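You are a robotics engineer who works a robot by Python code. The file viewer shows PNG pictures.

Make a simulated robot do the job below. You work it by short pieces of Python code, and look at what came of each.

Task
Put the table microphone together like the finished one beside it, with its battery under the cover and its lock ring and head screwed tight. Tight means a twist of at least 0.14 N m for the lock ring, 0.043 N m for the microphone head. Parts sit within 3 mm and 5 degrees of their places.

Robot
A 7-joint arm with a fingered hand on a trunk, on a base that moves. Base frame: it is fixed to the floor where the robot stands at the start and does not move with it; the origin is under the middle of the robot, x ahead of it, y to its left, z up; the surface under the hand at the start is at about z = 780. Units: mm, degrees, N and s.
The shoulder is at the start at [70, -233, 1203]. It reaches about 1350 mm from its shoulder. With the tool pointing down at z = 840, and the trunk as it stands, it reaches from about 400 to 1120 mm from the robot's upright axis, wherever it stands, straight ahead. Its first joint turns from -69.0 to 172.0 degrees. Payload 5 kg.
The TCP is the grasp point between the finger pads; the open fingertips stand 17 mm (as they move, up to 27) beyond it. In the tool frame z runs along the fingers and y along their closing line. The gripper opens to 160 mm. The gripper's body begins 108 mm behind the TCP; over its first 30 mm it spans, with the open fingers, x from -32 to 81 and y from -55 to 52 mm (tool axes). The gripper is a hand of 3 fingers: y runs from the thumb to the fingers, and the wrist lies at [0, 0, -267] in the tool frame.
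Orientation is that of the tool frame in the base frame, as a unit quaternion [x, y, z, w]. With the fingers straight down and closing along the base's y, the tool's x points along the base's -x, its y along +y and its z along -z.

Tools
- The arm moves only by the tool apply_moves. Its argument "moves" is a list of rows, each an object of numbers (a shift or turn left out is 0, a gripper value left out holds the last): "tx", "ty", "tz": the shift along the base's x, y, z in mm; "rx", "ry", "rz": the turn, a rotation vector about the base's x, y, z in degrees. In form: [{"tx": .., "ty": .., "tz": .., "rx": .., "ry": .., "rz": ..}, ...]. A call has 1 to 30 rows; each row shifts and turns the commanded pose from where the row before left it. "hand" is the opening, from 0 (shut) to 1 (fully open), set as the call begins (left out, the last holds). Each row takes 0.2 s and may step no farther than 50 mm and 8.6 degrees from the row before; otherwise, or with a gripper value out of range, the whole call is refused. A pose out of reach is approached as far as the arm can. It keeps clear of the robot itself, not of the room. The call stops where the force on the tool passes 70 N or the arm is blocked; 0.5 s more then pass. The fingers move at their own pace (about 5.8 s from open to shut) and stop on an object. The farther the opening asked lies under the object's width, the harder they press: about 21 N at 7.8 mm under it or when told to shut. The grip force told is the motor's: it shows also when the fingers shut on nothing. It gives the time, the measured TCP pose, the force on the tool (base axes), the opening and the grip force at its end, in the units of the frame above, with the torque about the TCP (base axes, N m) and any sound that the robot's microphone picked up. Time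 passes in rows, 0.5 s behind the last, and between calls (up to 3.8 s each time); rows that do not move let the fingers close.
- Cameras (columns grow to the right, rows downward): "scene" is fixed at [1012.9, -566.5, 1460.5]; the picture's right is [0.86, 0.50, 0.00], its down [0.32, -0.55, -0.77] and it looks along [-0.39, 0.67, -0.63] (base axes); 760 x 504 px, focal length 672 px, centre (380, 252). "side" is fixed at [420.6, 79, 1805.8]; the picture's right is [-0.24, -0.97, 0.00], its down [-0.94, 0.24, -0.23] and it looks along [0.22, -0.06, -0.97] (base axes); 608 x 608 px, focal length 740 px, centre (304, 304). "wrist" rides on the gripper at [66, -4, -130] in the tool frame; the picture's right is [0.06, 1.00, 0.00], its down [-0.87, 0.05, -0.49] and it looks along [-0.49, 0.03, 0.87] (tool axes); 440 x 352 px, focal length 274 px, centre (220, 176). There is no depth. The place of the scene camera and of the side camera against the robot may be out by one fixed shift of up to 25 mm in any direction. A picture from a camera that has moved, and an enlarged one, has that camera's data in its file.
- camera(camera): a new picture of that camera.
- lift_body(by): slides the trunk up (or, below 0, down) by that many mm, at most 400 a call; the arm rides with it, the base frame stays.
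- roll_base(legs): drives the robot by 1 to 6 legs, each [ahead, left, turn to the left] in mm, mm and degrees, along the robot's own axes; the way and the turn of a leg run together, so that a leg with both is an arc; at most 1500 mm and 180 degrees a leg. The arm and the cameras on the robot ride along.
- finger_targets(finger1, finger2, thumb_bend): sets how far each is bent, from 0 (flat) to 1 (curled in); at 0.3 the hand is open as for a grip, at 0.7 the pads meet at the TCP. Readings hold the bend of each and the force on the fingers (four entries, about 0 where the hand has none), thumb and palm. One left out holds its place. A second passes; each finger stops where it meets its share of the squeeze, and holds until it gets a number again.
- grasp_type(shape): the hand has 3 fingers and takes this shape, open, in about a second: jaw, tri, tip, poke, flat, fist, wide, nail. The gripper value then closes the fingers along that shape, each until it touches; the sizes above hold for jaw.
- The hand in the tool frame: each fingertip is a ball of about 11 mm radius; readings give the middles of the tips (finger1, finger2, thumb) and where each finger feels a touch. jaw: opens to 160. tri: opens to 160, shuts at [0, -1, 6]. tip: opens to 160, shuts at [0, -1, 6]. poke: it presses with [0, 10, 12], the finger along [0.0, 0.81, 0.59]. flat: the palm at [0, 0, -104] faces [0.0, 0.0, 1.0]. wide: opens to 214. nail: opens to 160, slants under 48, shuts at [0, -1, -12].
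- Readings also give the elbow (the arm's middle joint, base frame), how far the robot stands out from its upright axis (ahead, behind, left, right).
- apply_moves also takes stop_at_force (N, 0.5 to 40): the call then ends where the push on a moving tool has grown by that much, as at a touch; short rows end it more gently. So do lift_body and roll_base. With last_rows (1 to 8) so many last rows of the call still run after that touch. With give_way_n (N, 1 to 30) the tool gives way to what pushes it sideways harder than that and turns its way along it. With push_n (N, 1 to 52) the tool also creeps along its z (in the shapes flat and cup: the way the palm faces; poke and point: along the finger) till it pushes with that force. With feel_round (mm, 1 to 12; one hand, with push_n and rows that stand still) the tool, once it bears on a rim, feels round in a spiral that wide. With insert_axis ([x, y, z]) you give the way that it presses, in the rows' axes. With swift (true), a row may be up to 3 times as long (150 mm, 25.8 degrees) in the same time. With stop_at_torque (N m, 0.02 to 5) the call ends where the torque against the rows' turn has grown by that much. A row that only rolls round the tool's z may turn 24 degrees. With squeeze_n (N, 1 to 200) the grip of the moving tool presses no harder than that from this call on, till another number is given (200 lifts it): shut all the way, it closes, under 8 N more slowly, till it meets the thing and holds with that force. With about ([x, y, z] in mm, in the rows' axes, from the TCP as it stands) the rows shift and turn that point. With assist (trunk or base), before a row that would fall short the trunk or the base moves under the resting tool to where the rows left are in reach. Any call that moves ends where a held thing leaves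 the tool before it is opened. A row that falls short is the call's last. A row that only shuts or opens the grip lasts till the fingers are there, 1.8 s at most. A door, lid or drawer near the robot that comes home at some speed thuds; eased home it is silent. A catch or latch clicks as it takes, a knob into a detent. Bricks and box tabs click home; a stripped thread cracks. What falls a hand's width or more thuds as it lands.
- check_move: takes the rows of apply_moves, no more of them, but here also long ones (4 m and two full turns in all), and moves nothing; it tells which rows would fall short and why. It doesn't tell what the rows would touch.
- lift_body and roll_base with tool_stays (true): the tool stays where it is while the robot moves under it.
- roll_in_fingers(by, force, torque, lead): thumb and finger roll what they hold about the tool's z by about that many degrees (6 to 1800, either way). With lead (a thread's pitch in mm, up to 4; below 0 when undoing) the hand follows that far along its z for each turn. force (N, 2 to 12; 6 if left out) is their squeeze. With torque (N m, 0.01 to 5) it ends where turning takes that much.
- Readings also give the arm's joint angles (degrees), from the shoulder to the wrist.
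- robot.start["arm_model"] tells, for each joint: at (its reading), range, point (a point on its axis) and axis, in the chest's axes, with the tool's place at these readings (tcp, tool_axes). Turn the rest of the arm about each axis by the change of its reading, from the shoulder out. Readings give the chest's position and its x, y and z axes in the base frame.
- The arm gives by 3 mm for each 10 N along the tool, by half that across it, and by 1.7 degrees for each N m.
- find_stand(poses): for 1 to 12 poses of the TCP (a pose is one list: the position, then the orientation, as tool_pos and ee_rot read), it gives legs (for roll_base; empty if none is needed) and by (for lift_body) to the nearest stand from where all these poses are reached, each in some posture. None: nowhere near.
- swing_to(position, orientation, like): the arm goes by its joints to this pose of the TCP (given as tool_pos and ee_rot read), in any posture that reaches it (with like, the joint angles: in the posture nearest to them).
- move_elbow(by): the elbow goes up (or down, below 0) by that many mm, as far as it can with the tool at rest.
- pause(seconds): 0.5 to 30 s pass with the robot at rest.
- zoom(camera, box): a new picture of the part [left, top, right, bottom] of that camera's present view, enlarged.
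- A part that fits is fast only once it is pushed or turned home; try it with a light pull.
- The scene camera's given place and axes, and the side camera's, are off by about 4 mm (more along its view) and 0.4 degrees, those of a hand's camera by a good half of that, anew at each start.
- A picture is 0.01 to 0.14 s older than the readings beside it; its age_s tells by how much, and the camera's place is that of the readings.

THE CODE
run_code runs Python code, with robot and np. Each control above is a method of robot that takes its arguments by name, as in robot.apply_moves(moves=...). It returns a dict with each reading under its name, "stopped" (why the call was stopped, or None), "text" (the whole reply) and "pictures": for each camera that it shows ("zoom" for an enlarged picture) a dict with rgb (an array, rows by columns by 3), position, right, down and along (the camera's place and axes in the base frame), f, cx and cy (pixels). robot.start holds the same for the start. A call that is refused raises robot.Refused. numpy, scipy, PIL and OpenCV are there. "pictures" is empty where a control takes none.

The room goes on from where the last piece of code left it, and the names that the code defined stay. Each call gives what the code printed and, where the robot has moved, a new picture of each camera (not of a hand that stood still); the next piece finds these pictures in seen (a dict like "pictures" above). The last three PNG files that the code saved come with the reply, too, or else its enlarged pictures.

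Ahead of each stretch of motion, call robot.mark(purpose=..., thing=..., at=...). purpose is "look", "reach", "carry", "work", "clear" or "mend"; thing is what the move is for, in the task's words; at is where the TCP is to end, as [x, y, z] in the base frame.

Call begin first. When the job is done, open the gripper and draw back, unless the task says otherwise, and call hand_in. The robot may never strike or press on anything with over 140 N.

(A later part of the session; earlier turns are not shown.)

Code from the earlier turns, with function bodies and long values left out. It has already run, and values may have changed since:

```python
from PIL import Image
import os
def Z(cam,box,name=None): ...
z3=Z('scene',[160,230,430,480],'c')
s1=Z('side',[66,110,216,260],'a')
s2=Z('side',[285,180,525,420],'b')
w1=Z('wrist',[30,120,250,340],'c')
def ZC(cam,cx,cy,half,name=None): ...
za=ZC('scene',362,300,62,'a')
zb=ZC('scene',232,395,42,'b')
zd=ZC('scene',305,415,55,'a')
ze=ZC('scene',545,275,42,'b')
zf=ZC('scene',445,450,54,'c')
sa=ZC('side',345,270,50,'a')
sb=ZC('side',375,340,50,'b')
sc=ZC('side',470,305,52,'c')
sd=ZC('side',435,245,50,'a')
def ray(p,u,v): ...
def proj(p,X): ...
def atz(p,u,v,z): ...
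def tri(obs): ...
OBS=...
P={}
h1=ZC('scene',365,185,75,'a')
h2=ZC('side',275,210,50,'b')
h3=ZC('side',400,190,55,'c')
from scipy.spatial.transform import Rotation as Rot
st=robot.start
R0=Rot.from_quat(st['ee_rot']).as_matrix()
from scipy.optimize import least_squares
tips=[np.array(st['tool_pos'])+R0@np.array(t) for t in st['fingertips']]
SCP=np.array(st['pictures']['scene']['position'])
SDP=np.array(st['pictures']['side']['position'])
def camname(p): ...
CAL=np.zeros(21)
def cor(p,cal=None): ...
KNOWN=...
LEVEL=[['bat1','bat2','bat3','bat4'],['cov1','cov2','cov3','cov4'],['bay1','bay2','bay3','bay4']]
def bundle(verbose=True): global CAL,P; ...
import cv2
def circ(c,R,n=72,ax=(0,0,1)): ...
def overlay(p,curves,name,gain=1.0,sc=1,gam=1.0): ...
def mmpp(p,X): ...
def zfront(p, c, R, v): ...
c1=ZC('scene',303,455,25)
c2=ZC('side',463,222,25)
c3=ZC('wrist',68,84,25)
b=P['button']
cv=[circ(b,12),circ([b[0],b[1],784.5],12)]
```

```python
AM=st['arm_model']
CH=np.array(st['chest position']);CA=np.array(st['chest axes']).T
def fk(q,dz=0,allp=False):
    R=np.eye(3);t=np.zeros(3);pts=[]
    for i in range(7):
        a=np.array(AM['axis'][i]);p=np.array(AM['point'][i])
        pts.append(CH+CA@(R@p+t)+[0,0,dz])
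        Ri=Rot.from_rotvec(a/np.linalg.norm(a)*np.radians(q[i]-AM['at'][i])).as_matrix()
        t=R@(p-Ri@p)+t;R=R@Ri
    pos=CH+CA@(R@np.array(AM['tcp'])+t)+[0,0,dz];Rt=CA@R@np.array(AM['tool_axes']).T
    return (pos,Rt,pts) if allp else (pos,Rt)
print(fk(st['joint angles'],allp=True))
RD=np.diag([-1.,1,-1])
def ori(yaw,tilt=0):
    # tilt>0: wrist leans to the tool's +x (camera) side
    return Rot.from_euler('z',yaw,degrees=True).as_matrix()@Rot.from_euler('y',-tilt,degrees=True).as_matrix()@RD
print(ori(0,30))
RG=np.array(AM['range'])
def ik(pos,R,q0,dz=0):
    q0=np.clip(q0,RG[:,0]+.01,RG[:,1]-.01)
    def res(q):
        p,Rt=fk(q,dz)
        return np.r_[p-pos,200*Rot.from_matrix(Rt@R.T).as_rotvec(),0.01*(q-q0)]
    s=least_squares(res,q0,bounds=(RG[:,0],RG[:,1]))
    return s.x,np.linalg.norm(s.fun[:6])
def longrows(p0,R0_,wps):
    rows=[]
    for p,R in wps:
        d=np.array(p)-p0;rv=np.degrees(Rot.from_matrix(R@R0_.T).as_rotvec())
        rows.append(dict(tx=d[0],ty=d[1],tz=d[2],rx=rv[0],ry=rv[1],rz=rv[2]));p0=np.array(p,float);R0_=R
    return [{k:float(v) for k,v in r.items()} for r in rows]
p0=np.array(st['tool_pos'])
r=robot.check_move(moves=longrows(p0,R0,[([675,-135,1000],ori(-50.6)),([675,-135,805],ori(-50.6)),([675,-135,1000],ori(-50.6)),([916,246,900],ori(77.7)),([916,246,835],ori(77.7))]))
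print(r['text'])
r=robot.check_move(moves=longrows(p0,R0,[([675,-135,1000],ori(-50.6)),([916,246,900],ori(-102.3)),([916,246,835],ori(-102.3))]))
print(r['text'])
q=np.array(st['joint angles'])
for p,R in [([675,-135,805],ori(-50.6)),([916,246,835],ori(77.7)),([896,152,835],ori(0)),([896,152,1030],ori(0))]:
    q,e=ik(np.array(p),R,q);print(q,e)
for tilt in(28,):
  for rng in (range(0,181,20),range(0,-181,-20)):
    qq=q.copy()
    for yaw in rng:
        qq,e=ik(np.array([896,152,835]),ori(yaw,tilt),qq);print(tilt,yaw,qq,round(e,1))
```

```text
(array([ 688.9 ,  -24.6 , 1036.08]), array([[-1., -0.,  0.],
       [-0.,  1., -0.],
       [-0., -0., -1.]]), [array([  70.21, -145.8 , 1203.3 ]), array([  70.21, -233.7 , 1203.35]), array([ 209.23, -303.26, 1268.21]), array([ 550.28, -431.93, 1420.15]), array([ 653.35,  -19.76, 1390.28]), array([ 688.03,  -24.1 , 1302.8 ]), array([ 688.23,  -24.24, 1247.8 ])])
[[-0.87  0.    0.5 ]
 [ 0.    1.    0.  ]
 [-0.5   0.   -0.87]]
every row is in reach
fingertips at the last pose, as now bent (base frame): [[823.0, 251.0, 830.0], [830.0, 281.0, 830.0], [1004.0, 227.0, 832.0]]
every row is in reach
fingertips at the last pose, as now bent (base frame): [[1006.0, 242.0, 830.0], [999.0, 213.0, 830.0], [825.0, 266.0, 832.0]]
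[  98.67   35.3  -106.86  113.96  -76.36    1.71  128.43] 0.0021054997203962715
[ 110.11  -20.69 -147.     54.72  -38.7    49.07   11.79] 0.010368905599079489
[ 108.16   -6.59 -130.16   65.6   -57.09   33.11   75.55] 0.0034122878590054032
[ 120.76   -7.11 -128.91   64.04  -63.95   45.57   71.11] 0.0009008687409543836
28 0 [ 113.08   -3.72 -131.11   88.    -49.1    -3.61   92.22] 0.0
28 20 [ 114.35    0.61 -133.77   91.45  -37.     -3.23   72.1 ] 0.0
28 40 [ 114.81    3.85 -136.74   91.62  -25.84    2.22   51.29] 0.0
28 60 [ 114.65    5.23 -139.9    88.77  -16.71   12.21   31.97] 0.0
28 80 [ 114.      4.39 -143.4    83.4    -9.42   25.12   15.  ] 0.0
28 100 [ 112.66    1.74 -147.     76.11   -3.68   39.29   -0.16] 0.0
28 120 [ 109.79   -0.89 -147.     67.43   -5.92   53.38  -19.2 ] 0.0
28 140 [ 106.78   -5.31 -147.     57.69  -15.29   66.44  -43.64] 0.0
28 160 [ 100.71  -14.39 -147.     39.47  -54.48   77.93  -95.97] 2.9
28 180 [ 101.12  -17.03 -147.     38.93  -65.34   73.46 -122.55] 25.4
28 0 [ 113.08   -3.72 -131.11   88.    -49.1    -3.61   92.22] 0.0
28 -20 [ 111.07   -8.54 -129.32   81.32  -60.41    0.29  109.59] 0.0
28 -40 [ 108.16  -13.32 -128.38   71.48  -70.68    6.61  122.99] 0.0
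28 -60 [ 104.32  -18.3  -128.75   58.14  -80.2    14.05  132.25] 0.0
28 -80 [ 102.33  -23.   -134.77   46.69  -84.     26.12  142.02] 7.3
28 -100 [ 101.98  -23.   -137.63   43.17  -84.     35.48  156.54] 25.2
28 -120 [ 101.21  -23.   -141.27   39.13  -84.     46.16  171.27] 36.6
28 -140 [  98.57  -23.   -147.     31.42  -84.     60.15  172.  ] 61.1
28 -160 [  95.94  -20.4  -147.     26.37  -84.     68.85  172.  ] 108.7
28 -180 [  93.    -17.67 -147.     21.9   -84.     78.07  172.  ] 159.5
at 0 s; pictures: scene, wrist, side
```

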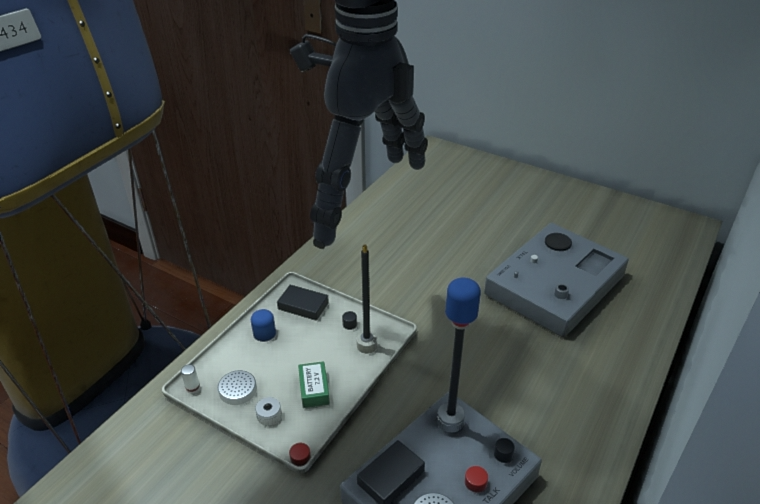

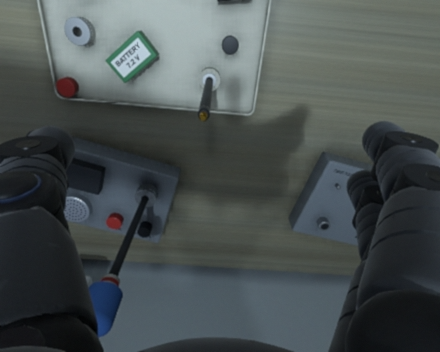

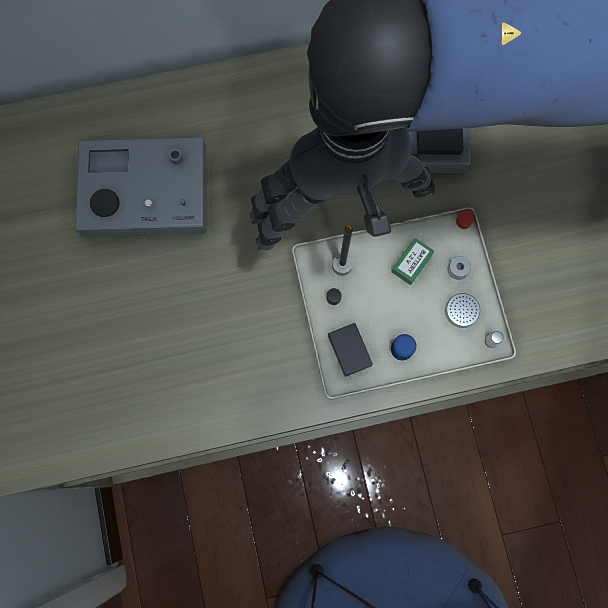

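```python
CMD=np.array([694.0,-26.9,1031.8,0.0,0.0])  # x y z yaw tilt
LOG=[]
KEYS=['time_s','tool_pos','wrist_force','torque','finger_gap','finger_force','finger forces','fingertips','joint angles']
def pose(r): return np.array(r['tool_pos']),Rot.from_quat(r['ee_rot']).as_matrix()
def show(r,full=False):
    global last
    last=r;LOG.append(r)
    if full: print(r['text'])
    else: print('stopped:',r['stopped'],'|',' '.join(f"{k}={r.get(k)}" for k in KEYS))
    known=set(st.keys())
    ex={k:v for k,v in r.items() if k not in known}
    if ex and not full: print('  extra',ex)
    p,R=pose(r)
    print('  pos-cmd',p-CMD[:3],'rot err',np.degrees(Rot.from_matrix(R@ori(*CMD[3:]).T).as_rotvec()),'tips',np.round([p+R@np.array(t) for t in r['fingertips']],1).tolist())
def dist5(d):
    return np.maximum(np.linalg.norm(d[...,:3],axis=-1),np.linalg.norm(d[...,3:],axis=-1)*50/8.6)
def plan(wps,v=46,rad=60,acc=14,start=None):
    W=[np.array(CMD if start is None else start,float)]+[np.array(w,float) for w in wps]
    pts=[W[0]]
    for i in range(1,len(W)-1):
        a,b,c=W[i-1],W[i],W[i+1]
        la,lc=dist5(a-b),dist5(c-b)
        rr=rad[i-1] if hasattr(rad,'__len__') else rad
        pa=b+(a-b)*min(rr/la,0.5);pc=b+(c-b)*min(rr/lc,0.5)
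        for t in np.linspace(0,1,21): pts.append((1-t)**2*pa+2*t*(1-t)*b+t*t*pc)
    pts.append(W[-1]);pts=np.array(pts)
    s=np.r_[0,np.cumsum(dist5(np.diff(pts,axis=0))+1e-9)];L=s[-1]
    n=1
    while True:
        k=np.arange(n);vv=np.minimum(v,np.minimum(acc*(k+0.7),acc*(n-k-0.5)))
        if vv.sum()>=L: break
        n+=1
    ss=np.r_[0,np.cumsum(vv)*L/vv.sum()]
    return np.stack([np.interp(ss,s,pts[:,j]) for j in range(5)],1)
def torows(T):
    return longrows(T[0,:3],ori(*T[0,3:]),[(t[:3],ori(*t[3:])) for t in T[1:]])
# obstacles: (x,y,z0,z1,r)
OBST={'stem':(694.6,-38.6,785,959,5),'finstem':(854.6,-121.9,820,990,5),'finhead':(854.6,-121.9,980,1030,17)}
def clearance(T,gap=60):
    hy=gap/2+25
    boxes=[([-32,-max(hy,62),-108],[32,max(hy,62),-25]),([-28,-hy-8,-25],[28,hy+8,27]),([-38,-56,-200],[42,56,-108]),([35,-22,-165],[84,16,-112]),([-50,-50,-330],[50,50,-200])]
    out={}
    Td=np.concatenate([np.linspace(T[i],T[i+1],5) for i in range(len(T)-1)])
    for k,(x,y,z0,z1,r_) in OBST.items():
        Q=np.array([[x,y,z] for z in np.linspace(z0,z1,30)]);m=1e9
        for t in Td:
            L=(Q-t[:3])@ori(*t[3:])
            for lo,hi in boxes:
                m=min(m,np.linalg.norm(np.maximum(0,np.maximum(lo-L,L-hi)),axis=1).min()-r_)
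        out[k]=round(float(m),1)
    return out
def go(wps,v=46,rad=60,acc=14,hold=0,minclear=8,full=False,gap=60,**kw):
    global CMD
    T=plan(wps,v,rad,acc);cl=clearance(T,gap)
    print('rows',len(T)-1,'clear',cl)
    assert min(cl.values())>=minclear,cl
    rows=torows(T)+[{'tx':0}]*hold
    assert len(rows)<=30,len(rows)
    r=robot.apply_moves(moves=rows,**kw)
    CMD=T[-1].copy()
    show(r,full);return r
def mark(p,t,at): robot.mark(purpose=p,thing=t,at=[float(a) for a in at[:3]])
BAT=np.mean([P['bat%d'%i] for i in(1,2,3,4)],0)
mark('reach','battery',[BAT[0],BAT[1],813])
r=go([[BAT[0],BAT[1],1015,-50.5,0],[BAT[0],BAT[1],865,-50.5,0]],v=36,acc=10,rad=50,gap=110,hand=52/160,full=True)
print(r['pictures'].keys())
```

```text
rows 16 clear {'stem': 24.7, 'finstem': 91.6, 'finhead': 79.6}
time_s: 4.5
tool_pos: [671.7, -135.9, 867.2]
ee_rot: [0.426, 0.905, 0.001, -0.001]
wrist_force: [-0.7, 0.4, 0.0]
torque: [0.02, -0.01, 0.02]
finger_gap: 52.6
finger_force: 0.1
shape: jaw
bend: [0.57, 0.57, 0.57]
finger forces: [0.0, 0.1, 0.1, 0.1, 0.1, 0.0]
fingertips: [[14.8, 36.2, 6.0], [-14.8, 36.3, 6.0], [-0.6, -38.0, 5.0]]
joint angles: [114.1, 32.3, -119.5, 117.2, -66.7, 10.8, 132.4]
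elbow: [525.6, -505.3, 1386.9]
joints allow a turn about the tool's z of: [40.0, -310.0]
trunk travel left (down, up): [-593.0, 347.0]
robot x, y, heading: [0.1, -0.9, -0.2]
stands out: [753.0, 280.0, 280.0, 604.0]
chest position: [4.9, -4.9, 1203.7]
chest axes: [[1.0, 0.0, -0.0046], [0.0, 1.0, 0.0033], [0.0046, -0.0033, 1.0]]
  pos-cmd [-2.97 -0.91  2.2 ] rot err [0.15 0.05 0.09] tips [[690.2, -101.4, 861.3], [709.1, -124.2, 861.2], [642.8, -160.6, 862.2]]
dict_keys([])
at 4 s; pictures: scene, wrist, side
```

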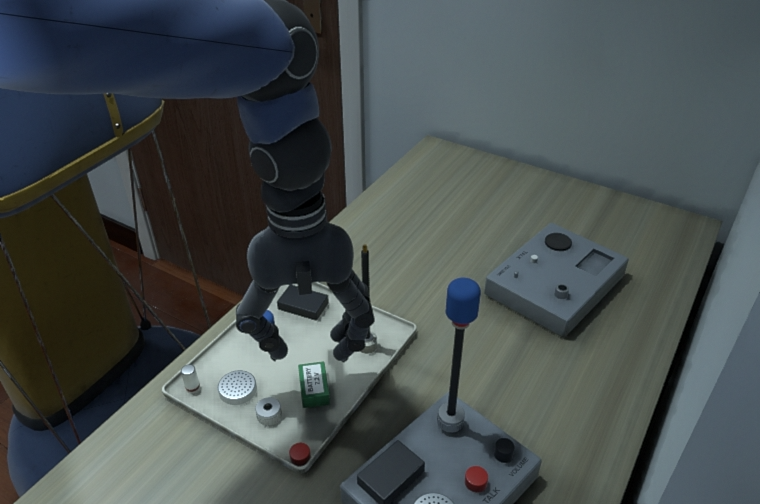

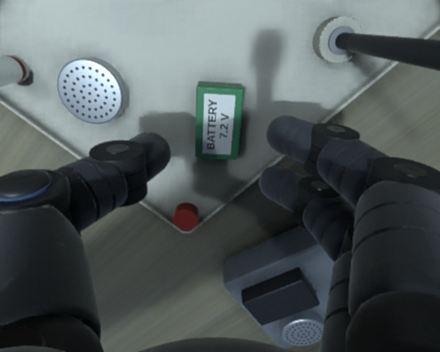

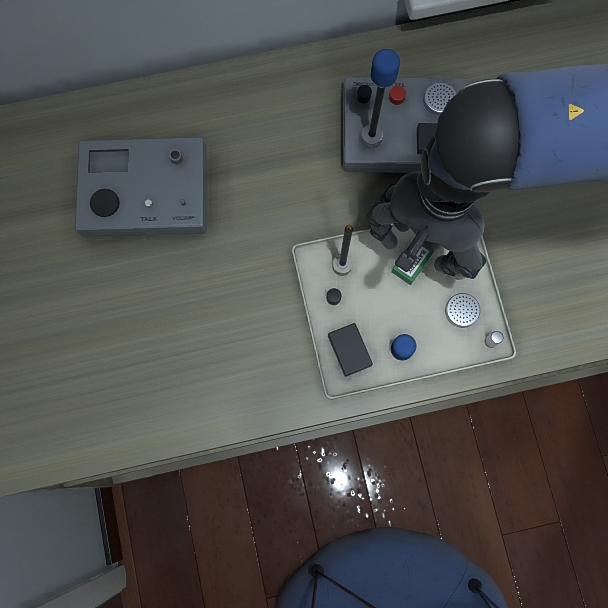

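```python
r=robot.camera(camera='wrist');print(r['text']);print(r.keys())
pw=r['pictures']['wrist'];print({a:b for a,b in pw.items() if a!='rgb'})
p,R=pose(last);print((pw['position']-p)@R,(st['pictures']['wrist']['position']-p0)@R0)
w2a=ZC('wrist',220,150,88);w2b=ZC('wrist',75,85,58);fs=ZC('side',405,110,66)
bq=np.array([P['bat%d'%i] for i in(1,2,3,4,1)])
overlay(w2a,[bq,circ(P['button'],12)],'a',1.2,sc=2);overlay(w2b,[circ(P['grille'],23.4),circ(P['grille'],1)],'b',1.2,sc=2);overlay(fs,[],'c',1.5)
```

```text
taken
dict_keys(['stopped', 'text', 'taken', 'pictures'])
{'position': array([628. , -87.6, 997.9]), 'right': array([0.73, 0.68, 0.  ]), 'down': array([ 0.6 , -0.64,  0.49]), 'along': array([ 0.33, -0.36, -0.87]), 'f': 274.0, 'cx': 220.0, 'cy': 176.0, 'age_s': 0.019}
[  65.42   -2.78 -130.53] [  66.46   -5.   -131.07]
at 4 s; pictures: a.png, b.png, c.png
```

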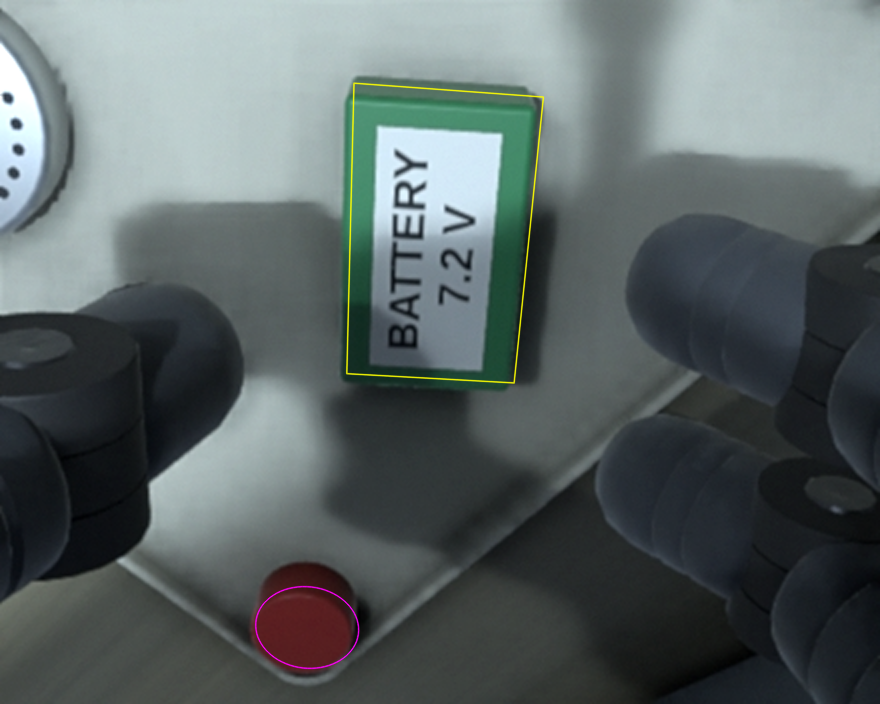

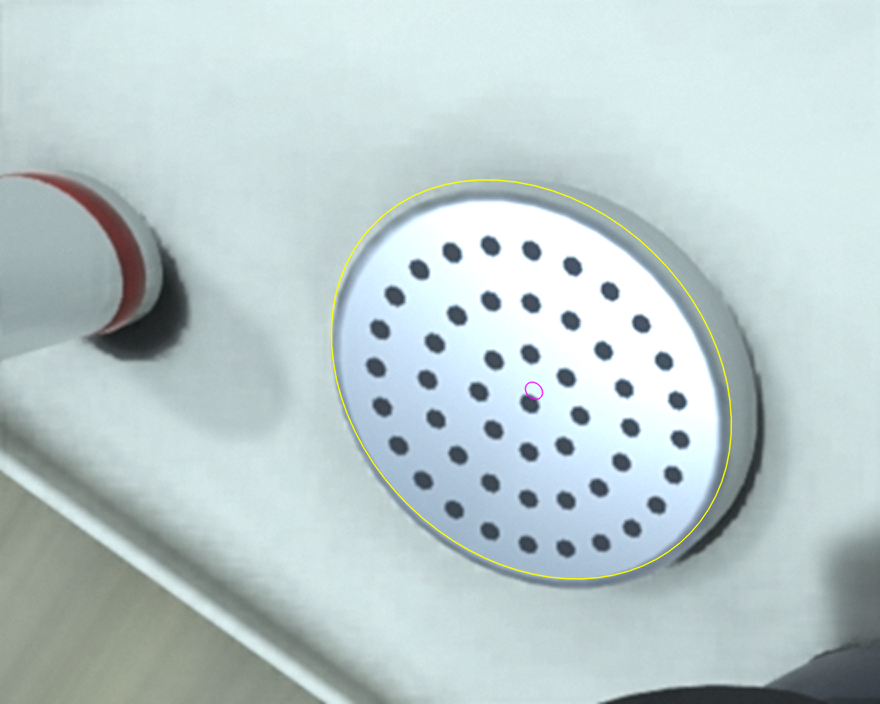

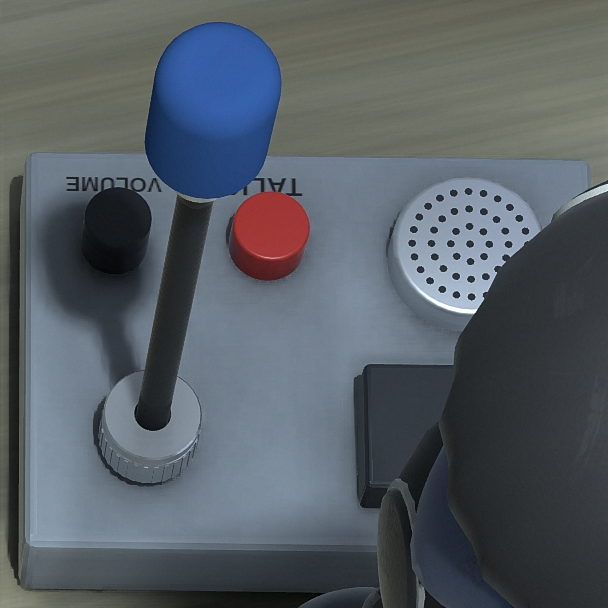

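```python
STN={}   # station key -> 6 corrections
def skey(p): return tuple(np.round(p['position'],1))
def cor(p,cal=None,stn=None):
    cal=CAL if cal is None else cal;stn=STN if stn is None else stn
    n=camname(p);q={k:p[k] for k in('f','cx','cy')}
    A=np.stack([p['right'],p['down'],p['along']],1)
    i={'scene':3,'side':9,'wrist':15}[n]
    q['position']=np.array(p['position'])+A@cal[i:i+3]+(cal[:3] if n!='wrist' else 0)
    A2=A@Rot.from_rotvec(np.radians(cal[i+3:i+6])).as_matrix()
    if n=='wrist' and skey(p) in stn:
        s=stn[skey(p)];q['position']=q['position']+s[:3];A2=Rot.from_rotvec(np.radians(s[3:])).as_matrix()@A2
    q['right'],q['down'],q['along']=A2.T
    return q
def bundle(verbose=True):
    global CAL,P,STN
    names=list(OBS)
    sk=sorted({skey(p) for k in names for p,u,v in OBS[k] if camname(p)=='wrist'})
    o=21+6*len(sk)
    x0=np.concatenate([CAL,np.zeros(6*len(sk))]+[tri([(cor(p),u,v) for p,u,v in OBS[k]])[0] for k in names])
    sig=np.array([15]*3+[3,3,5,.3,.3,.3]*2+[1.5,1.5,2.5,.2,.2,.2]+[.7,.7,.7,.1,.1,.1]*len(sk))
    def res(x):
        cal=x[:21];X={k:x[o+3*i:o+3+3*i] for i,k in enumerate(names)};stn={k:x[21+6*i:27+6*i] for i,k in enumerate(sk)}
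        r=list(x[:o]/sig);cc={}
        def C(p):
            if id(p) not in cc: cc[id(p)]=cor(p,cal,stn)
            return cc[id(p)]
        for k in names:
            for p,u,v in OBS[k]:
                q=C(p);s=((X[k]-q['position'])@q['along'])/q['f']
                r+=list((proj(q,X[k])-[u,v])*s/(0.5 if k[:3] in('bat','cov') else 0.25))
        for p,u,v,Y,sg in KNOWN:
            q=C(p);s=((Y-q['position'])@q['along'])/q['f']
            r+=list((proj(q,Y)-[u,v])*s/sg)
        for L in LEVEL:
            z=np.array([X[k][2] for k in L]);r+=list((z-z.mean())/0.3)
        r+=list((X['stemtip']-X['flange'])[:2]/0.6)
        return np.array(r)
    s=least_squares(res,x0)
    CAL=s.x[:21];P={k:s.x[o+3*i:o+3+3*i] for i,k in enumerate(names)};STN={k:s.x[21+6*i:27+6*i] for i,k in enumerate(sk)}
    cov=np.linalg.inv(s.jac.T@s.jac);sd_=np.sqrt(np.diag(cov))
    print('cost',s.cost,len(s.fun)-len(s.x),CAL)
    for k in sk: print([float(a) for a in k],STN[k])
    if verbose:
        for i,k in enumerate(names): print(k,P[k],sd_[o+3*i:o+3+3*i],tri([(cor(p),u,v) for p,u,v in OBS[k]])[1])
OBS['grille'].append((w2b,529.5/2,403.5/2))
OBS['bat1'].append((w2a,346/2,97/2));OBS['bat2'].append((w2a,540/2,107/2));OBS['bat3'].append((w2a,513/2,391/2));OBS['bat4'].append((w2a,341/2,383/2))
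OBS['button'].append((w2a,304/2,634/2))
OBS['fring']=[(zf,409,77),(fs,153,416)]
OBS['fbutton']=[(zf,528,371),(fs,272.5,226)]
OBS['fknob']=[(zf,660,231),(fs,118,217)]
def wtips(r):
    p,R=pose(r);return [p+R@np.array(t) for t in r['fingertips']]
def sph(p,c,R=11):
    d=np.array(c)-cor(p)['position'];return circ(c,R,72,d)
bundle()
t2=wtips(last)
h4=ZC('scene',312,345,42)
overlay(w2a,[sph(w2a,t) for t in t2],'a',1.3,sc=2);overlay(h4,[sph(h4,t) for t in t2],'b',1.5)
os.remove('c.png')
```

```text
cost 19.827398551187663 80 [ 7.64  1.5  -7.67 -0.08  0.85 -6.9   0.14  0.05  0.15 -1.95  1.63  2.41 -0.26 -0.08 -0.04  1.44  1.68 -2.12 -0.06  0.12 -0.05]
[627.8, -31.9, 1163.0] [ 0.64 -0.02  0.41  0.   -0.03  0.01]
[628.0, -87.6, 997.9] [-0.    0.55 -0.08  0.02 -0.01  0.01]
ring [ 650.08 -196.6   801.15] [0.75 0.93 1.4 ] [0.03, 0.05, 0.08]
grille [ 590.97 -184.57  795.31] [0.82 0.94 1.45] [0.06, 0.07, 0.04]
head [ 539.57 -210.97  819.67] [0.91 1.04 1.38] [0.12, 0.12]
knob [652.84 -15.64 801.3 ] [0.67 0.72 1.49] [0.08, 0.1, 0.08]
stemtip [694.44 -38.8  958.11] [0.54 0.61 0.82] [0.09, 0.05, 0.14]
flange [694.52 -38.83 802.17] [0.65 0.71 1.43] [0.08, 0.24, 0.18]
button [ 717.16 -226.16  796.55] [0.79 1.   1.39] [0.11, 0.09, 0.22, 0.09]
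bat1 [ 644.16 -124.77  803.62] [0.72 0.81 1.4 ] [0.26, 0.27, 0.71, 0.71]
bat2 [ 669.78 -103.68  803.67] [0.7  0.77 1.39] [0.19, 0.12, 0.16, 0.22]
bat3 [ 705.03 -146.01  803.75] [0.74 0.84 1.38] [0.09, 0.48, 0.09, 0.48]
bat4 [ 679.29 -167.36  803.8 ] [0.74 0.89 1.39] [0.08, 0.1, 0.3, 0.28]
cov1 [541.82  -2.2  800.46] [0.94 0.85 1.6 ] [0.23, 0.23]
cov2 [603.02   6.07 800.49] [0.82 0.84 1.59] [0.01, 0.01]
cov3 [608.65 -33.65 800.65] [0.8  0.81 1.58] [0.19, 0.19]
cov4 [547.24 -42.01 800.56] [0.92 0.83 1.59] [0.16, 0.16]
socket [895.79 152.39 832.67] [1.13 1.28 1.49] [0.13, 0.13]
talk [837.44 203.67 827.22] [1.03 1.39 1.6 ] [0.09, 0.09]
vol [827.14 157.13 827.72] [0.96 1.22 1.52] [0.05, 0.05]
spk [854.67 263.11 822.96] [1.15 1.64 1.74] [0.03, 0.03]
bay1 [905.82 278.02 818.47] [1.3  1.75 1.73] [0.03, 0.03]
bay2 [939.35 270.77 818.67] [1.39 1.76 1.73] [0.13, 0.13]
bay3 [927.39 215.5  818.96] [1.3  1.55 1.68] [0.21, 0.21]
bay4 [893.73 222.98 818.68] [1.21 1.53 1.69] [0.02, 0.02]
fring [ 855.37 -121.8   839.83] [0.94 0.87 1.24] [0.08, 0.08]
fbutton [ 911.17 -176.2   832.48] [1.14 1.01 1.33] [0.0, 0.0]
fknob [ 923.68 -129.73  836.43] [1.15 0.96 1.31] [0.12, 0.12]
at 4 s; pictures: a.png, b.png
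```

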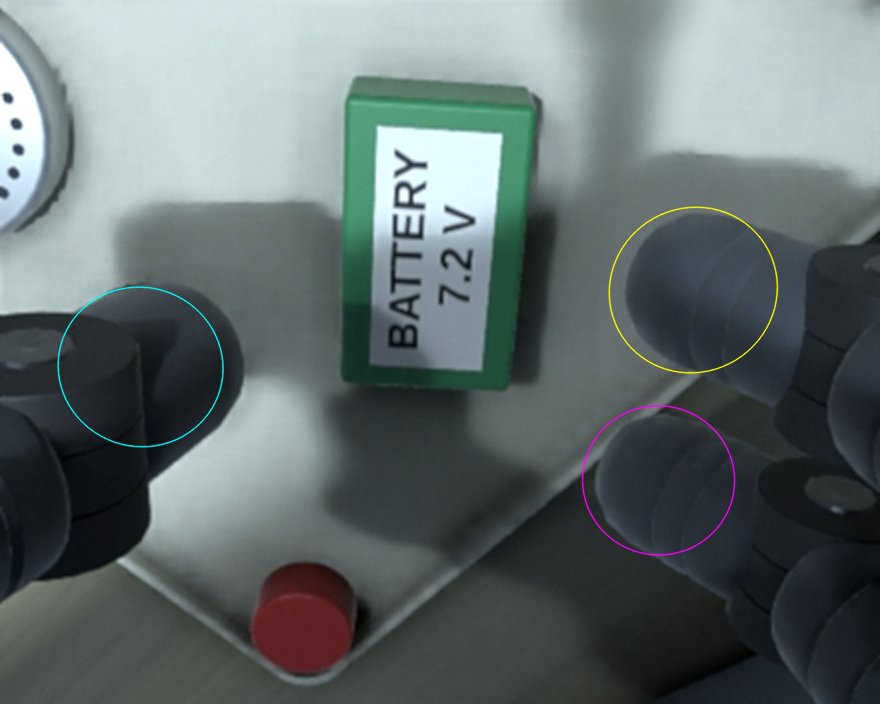

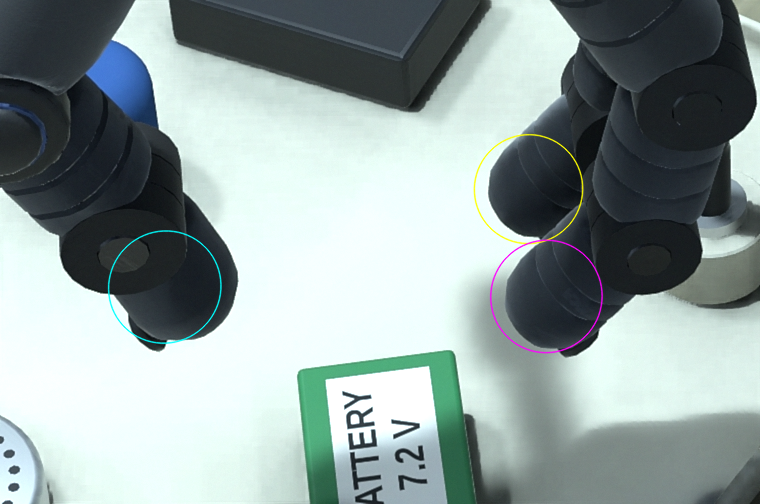

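```python
def grip(hand,n=1,full=False,**kw):
    r=robot.apply_moves(moves=[{'tx':0}]*n,hand=hand,**kw);show(r,full);return r
def tcp_for(c,yaw,tilt=0,off=(0,-0.9,0)):
    return list(np.array(c,float)-ori(yaw,tilt)@np.array(off,float))+[yaw,tilt]
BAT=np.mean([P['bat%d'%i] for i in(1,2,3,4)],0)
g=tcp_for([BAT[0],BAT[1],805.5],-50.5)
r=go([g],v=20,acc=8)
r=grip(0,squeeze_n=15,full=True)
w3=ZC('wrist',220,150,88,'a');h5=ZC('scene',314,378,42,'b')
```

```text
rows 6 clear {'stem': 23.4, 'finstem': 106.2, 'finhead': 93.7}
stopped: None | time_s=6.1 tool_pos=[674.4, -135.5, 806.5] wrist_force=[-0.4, 1.0, 0.3] torque=[0.0, -0.01, -0.02] finger_gap=52.6 finger_force=0.0 finger forces=[0.0, 0.1, 0.1, 0.1, 0.1, 0.0] fingertips=[[14.8, 36.2, 6.0], [-14.8, 36.3, 6.0], [-0.6, -38.0, 5.0]] joint angles=[109.5, 31.5, -121.4, 115.6, -64.2, 6.1, 131.5]
  extra {"joints allow a turn about the tool's z of": [40.0, -310.0]}
  pos-cmd [-0.86 -0.62  1.  ] rot err [0.2  0.16 0.09] tips [[692.9, -101.0, 800.6], [711.8, -123.8, 800.4], [645.5, -160.2, 801.5]]
time_s: 7.8
tool_pos: [674.5, -135.5, 806.5]
ee_rot: [0.426, 0.905, 0.001, -0.002]
wrist_force: [0.0, 0.0, -1.0]
mean force: [0.19, 0.01, 0.3]
torque: [0.03, -0.01, 0.01]
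finger_gap: 30.9
finger_force: 15.4
shape: jaw
bend: [0.64, 0.64, 0.62]
finger forces: [6.8, 6.8, 0.1, 0.0, 13.6, 0.0]
fingertips: [[14.1, 24.5, 6.3], [-15.5, 24.4, 6.5], [0.5, -28.4, 3.5]]
touch: [[15.3, 15.2, 5.8], [-14.5, 15.8, 6.8], [-0.1, -18.2, 4.3]]
joint angles: [109.5, 31.5, -121.4, 115.6, -64.2, 6.1, 131.5]
elbow: [542.9, -498.1, 1351.0]
joints allow a turn about the tool's z of: [40.0, -310.0]
trunk travel left (down, up): [-593.0, 347.0]
robot x, y, heading: [0.1, -0.9, -0.2]
stands out: [749.0, 280.0, 280.0, 598.0]
chest position: [5.0, -5.0, 1203.9]
chest axes: [[1.0, 0.0, -0.0047], [0.0, 1.0, 0.0034], [0.0047, -0.0034, 1.0]]
  pos-cmd [-0.76 -0.62  1.  ] rot err [0.2  0.16 0.09] tips [[684.4, -109.0, 800.3], [703.2, -131.9, 799.9], [652.3, -153.2, 803.0]]
at 8 s; pictures: scene, wrist, side, a.png, b.png
```

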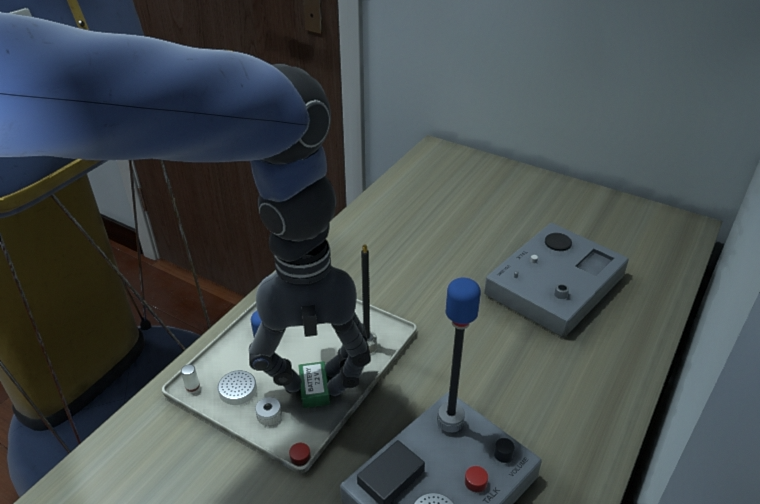

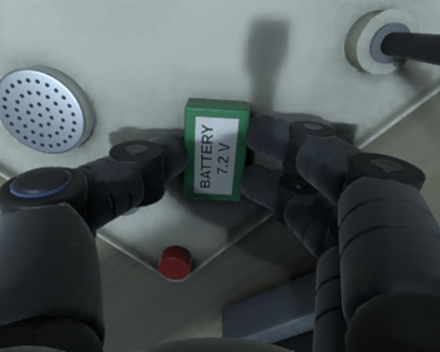

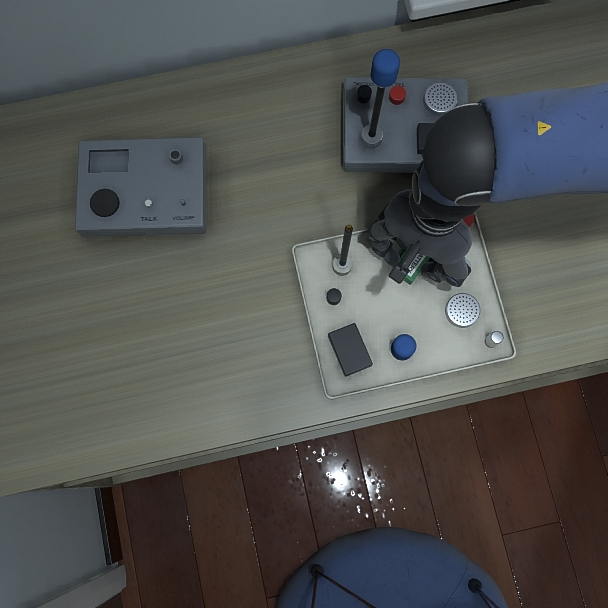

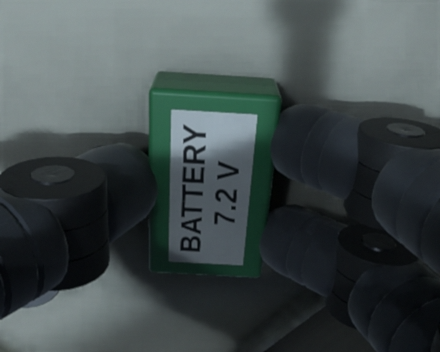

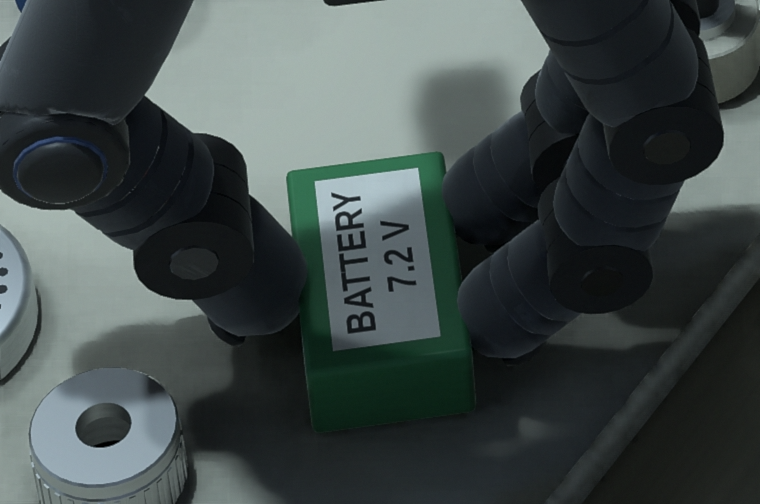

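```python
BAY=np.mean([P['bay%d'%i] for i in(1,2,3,4)],0);BYAW=77.7
h=tcp_for([BAY[0],BAY[1],851],BYAW,off=(0,-1.3,0))
mark('carry','battery',[h[0],h[1],835])
r=go([[CMD[0],CMD[1],1005,-50.5,0],[780,30,1010,10,0],[h[0],h[1],930,BYAW,0],h],rad=[50,90,50],acc=16,gap=33,v=48)
w4=ZC('wrist',220,165,70);h6=ZC('scene',596,250,32);s4=ZC('side',108,155,40)
for p_,n in((w4,'a'),(h6,'b'),(s4,'c')): overlay(p_,[np.array([P['bay%d'%i] for i in(1,2,3,4,1)])],n,1.5,sc=2 if n=='a' else 1)
```

```text
rows 24 clear {'stem': 16.6, 'finstem': 91.7, 'finhead': 69.4}
stopped: None | time_s=13.7 tool_pos=[914.5, 247.6, 853.1] wrist_force=[0.4, 0.4, -0.2] torque=[-0.02, -0.01, 0.0] finger_gap=30.5 finger_force=14.8 finger forces=[6.4, 6.5, 0.0, 0.0, 12.9, 0.0] fingertips=[[14.1, 24.5, 6.3], [-15.5, 24.4, 6.5], [0.3, -27.1, 4.2]] joint angles=[104.6, -16.7, -127.3, 48.6, -65.9, 37.0, -8.9]
  extra {'touch': [[14.7, 15.8, 5.5], [-15.1, 15.5, 6.1], [-0.2, -18.4, 3.0]], "joints allow a turn about the tool's z of": [190.0, -180.0]}
  pos-cmd [-0.8   0.51  2.1 ] rot err [-0.09 -0.07 -0.04] tips [[887.6, 239.1, 846.8], [894.0, 267.9, 846.5], [940.9, 241.5, 848.9]]
at 14 s; pictures: scene, wrist, side, a.png, b.png, c.png
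```

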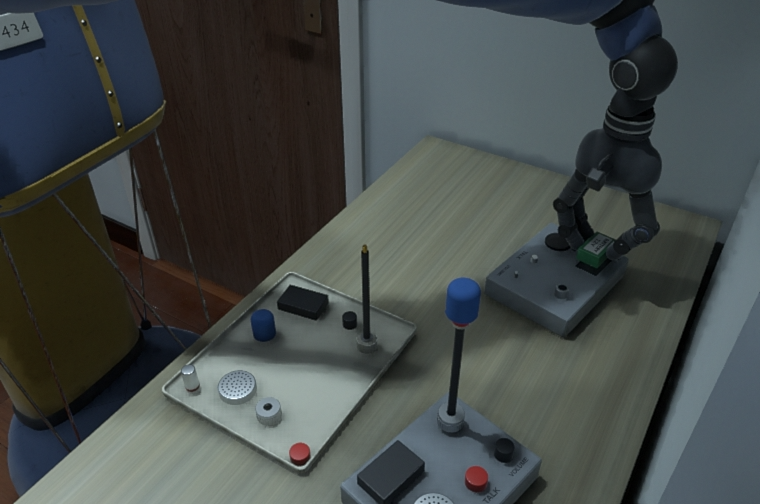

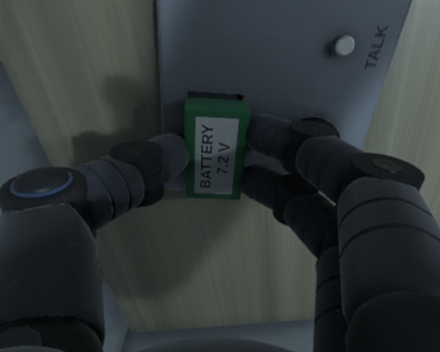

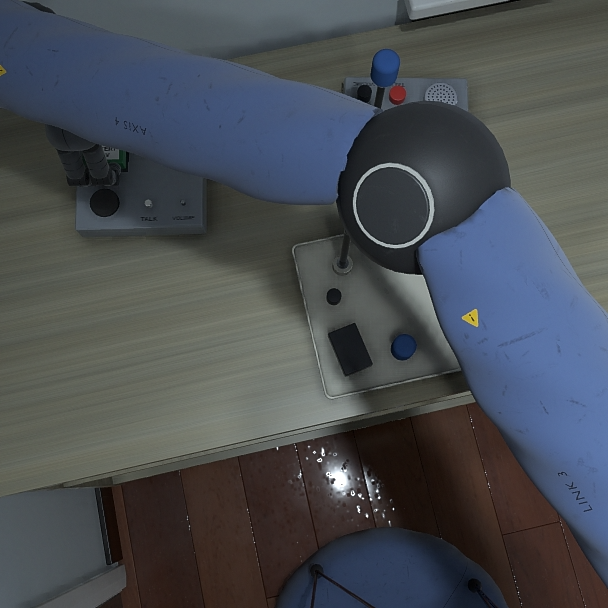

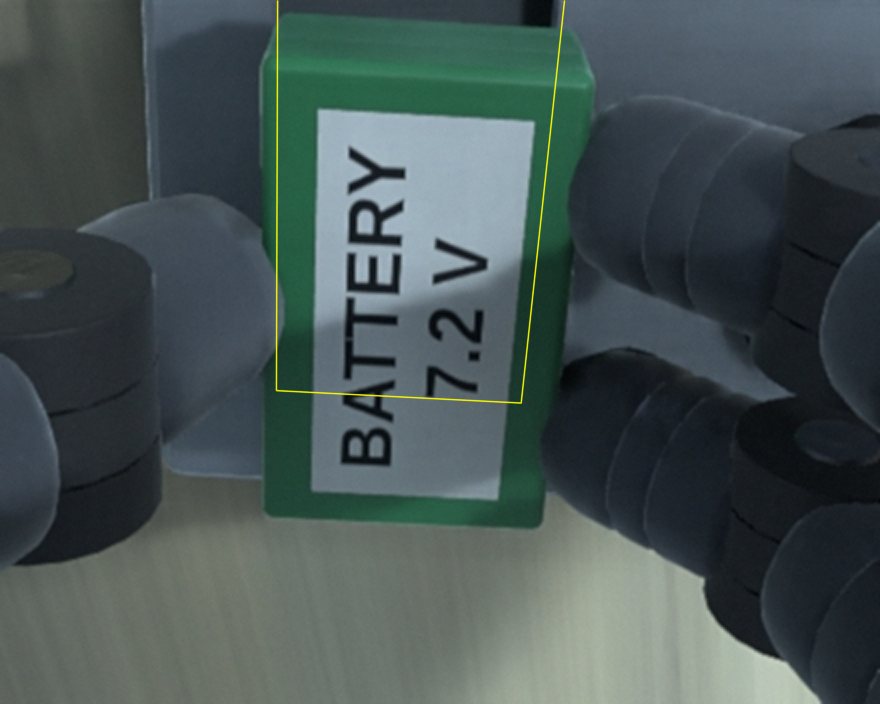

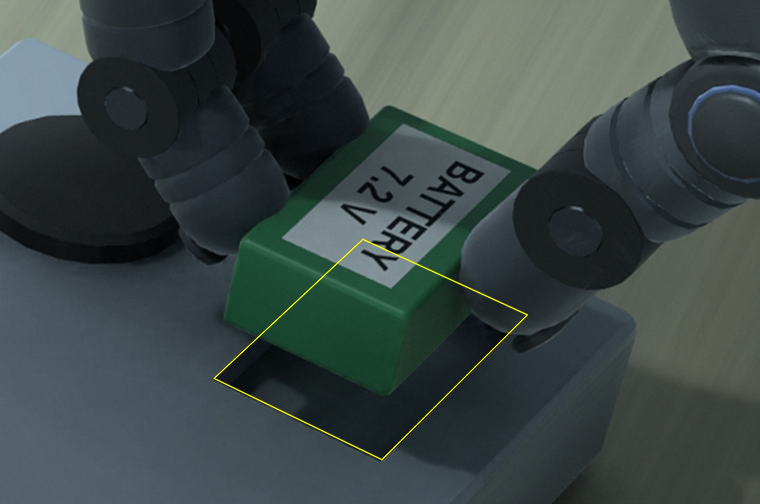

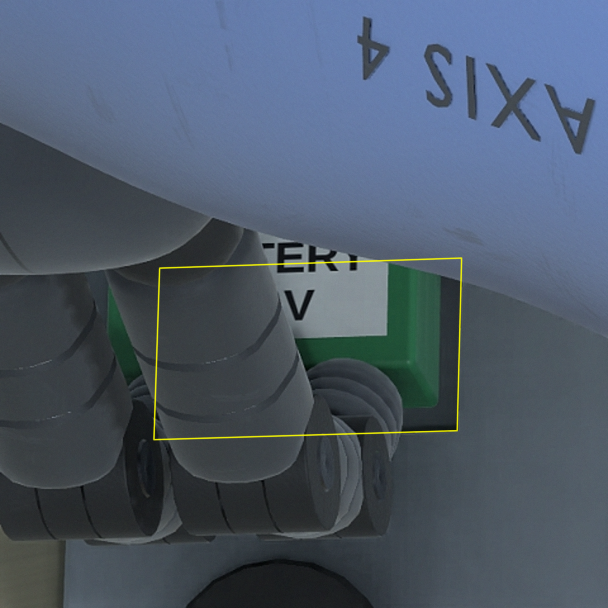

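```python
Lb=np.array([tri([(cor(sd),*a),(cor(zd),*b)])[0] for a,b in [((192,289),(467,147)),((270,343),(385,158)),((159,498),(371,28)),((79,443),(450,19))]])
print((Lb-BAT)@ori(-50.5))
lab=np.abs((Lb-Lb.mean(0))@ori(-50.5)).mean(0);print(lab)
def fitpose(obs,c0,R0_):
    def res(x):
        R=Rot.from_rotvec(np.radians(x[3:])).as_matrix()@R0_;r=[]
        for p,u,v,L in obs:
            X=x[:3]+R@np.array(L);r+=list((proj(cor(p),X)-[u,v])*mmpp(p,X))
        return np.r_[r,x[3:]*0.005]
    s=least_squares(res,np.r_[c0,0,0,0]);return s.x,np.abs(s.fun).max()
a_,b_=lab[:2]
o1=[(h6,402,124,(-a_,b_,0)),(h6,510,171,(-a_,-b_,0)),(h6,393,288,(a_,-b_,0)),(h6,282,238,(a_,b_,0)),(s4,387,334,(a_,b_,0)),(h6,222,320,(27.2,16.2,19.7)),(h6,388,396,(27.2,-16.2,19.7)),(s4,438,406,(27.2,16.2,19.7))]
x,e=fitpose(o1,BAY+[0,0,30],ori(BYAW));print(x,x[:3]-BAY,e)
print('bottom',x[:3]+Rot.from_rotvec(np.radians(x[3:])).apply([0,0,-20])-BAY)
o2=[(w4,318/2,109/2,(a_,-b_,0)),(w4,535/2,122/2,(a_,b_,0)),(w4,498/2,500/2,(-a_,b_,0)),(w4,311/2,491/2,(-a_,-b_,0))]
x2,e=fitpose(o2,BAY+[0,0,30],ori(BYAW));print(x2,x2[:3]-BAY,e)
w5=ZC('wrist',275,80,80)
overlay(w5,[np.array([P['bay%d'%i] for i in(1,2,3,4,1)]),circ(P['talk'],5)],'a',1.6,sc=2)
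```

```text
[[-22.99  10.91  -0.75]
 [-22.96 -10.93  -0.61]
 [ 22.69 -11.24  -1.12]
 [ 22.69  10.8   -0.73]]
[22.83 10.97  0.16]
[914.45 247.03 851.79  -0.04   0.08   0.83] [-2.12  0.21 33.1 ] 0.6025814911485808
bottom [-2.15  0.2  13.1 ]
[915.41 247.1  851.81   0.2   -0.32   0.09] [-1.17  0.28 33.11] 0.01671764320770428
at 14 s; pictures: a.png
```

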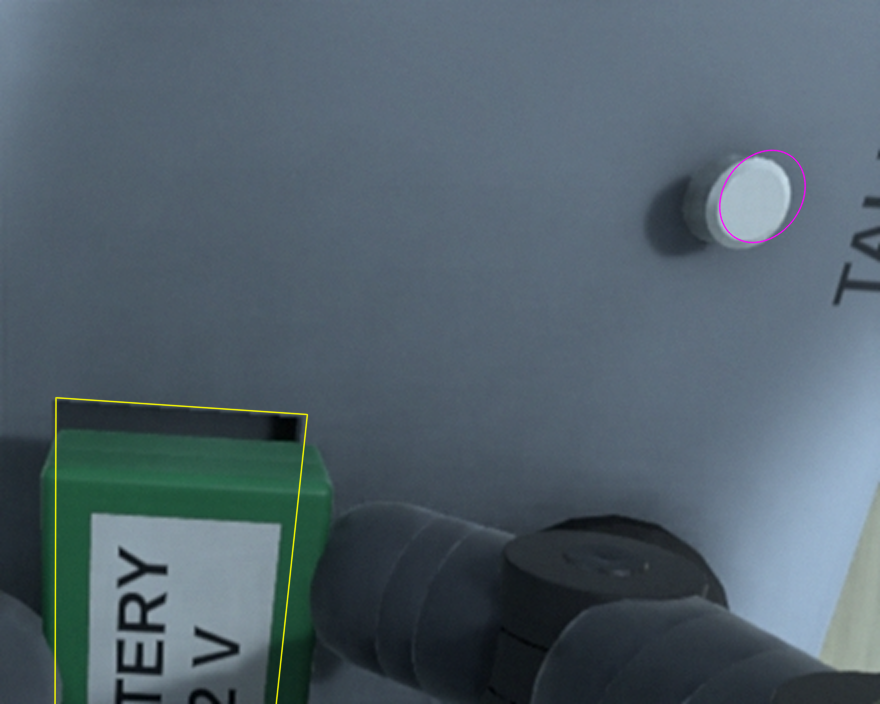

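```python
OBS['talk'].append((w5,755/2,197/2));OBS['bay3'].append((w5,53/2,399/2));OBS['bay4'].append((w5,299/2,415/2))
t=CMD+[2.0,-0.2,0,-0.4,0]
r=go([[t[0],t[1],844,t[3],0],[t[0],t[1],834,t[3],0]],v=5,acc=3,rad=4,stop_at_force=4,hold=2,full=True)
h6=ZC('scene',596,255,32);overlay(h6,[],'a',1.7)
w4=ZC('wrist',220,150,70);overlay(w4,[],'b',1.7,sc=2)
```

```text
rows 5 clear {'stem': 274.1, 'finstem': 284.5, 'finhead': 272.5}
time_s: 15.2
tool_pos: [914.7, 248.8, 842.8]
ee_rot: [-0.627, 0.779, 0.0, -0.001]
wrist_force: [0.0, -0.7, 0.1]
torque: [0.01, 0.0, -0.02]
finger_gap: 30.2
finger_force: 14.5
shape: jaw
bend: [0.64, 0.63, 0.62]
finger forces: [6.9, 6.5, 0.1, 0.1, 13.4, 0.0]
fingertips: [[14.1, 24.5, 6.3], [-15.5, 24.4, 6.5], [0.3, -27.1, 4.2]]
touch: [[14.9, 16.3, 6.3], [-15.4, 15.7, 6.1], [-0.3, -18.1, 3.9]]
joint angles: [103.7, -17.0, -127.7, 47.8, -65.6, 36.8, -9.0]
elbow: [591.2, -39.4, 1309.8]
joints allow a turn about the tool's z of: [190.0, -180.0]
trunk travel left (down, up): [-594.0, 346.0]
robot x, y, heading: [0.1, -0.9, -0.2]
stands out: [997.0, 280.0, 336.0, 320.0]
chest position: [6.8, 0.3, 1204.2]
chest axes: [[1.0, 0.0001, -0.0056], [-0.0001, 1.0, 0.0001], [0.0056, -0.0001, 1.0]]
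stopped in row 5: the force on the tool changed by as much as was asked; the commanded pose now lies on the row's line, as far along as the tool got
  pos-cmd [-2.6   1.91  8.8 ] rot err [-0.07  0.09  0.36] tips [[887.7, 240.3, 836.6], [894.2, 269.1, 836.3], [941.1, 242.7, 838.6]]
at 15 s; pictures: scene, wrist, side, a.png, b.png
```

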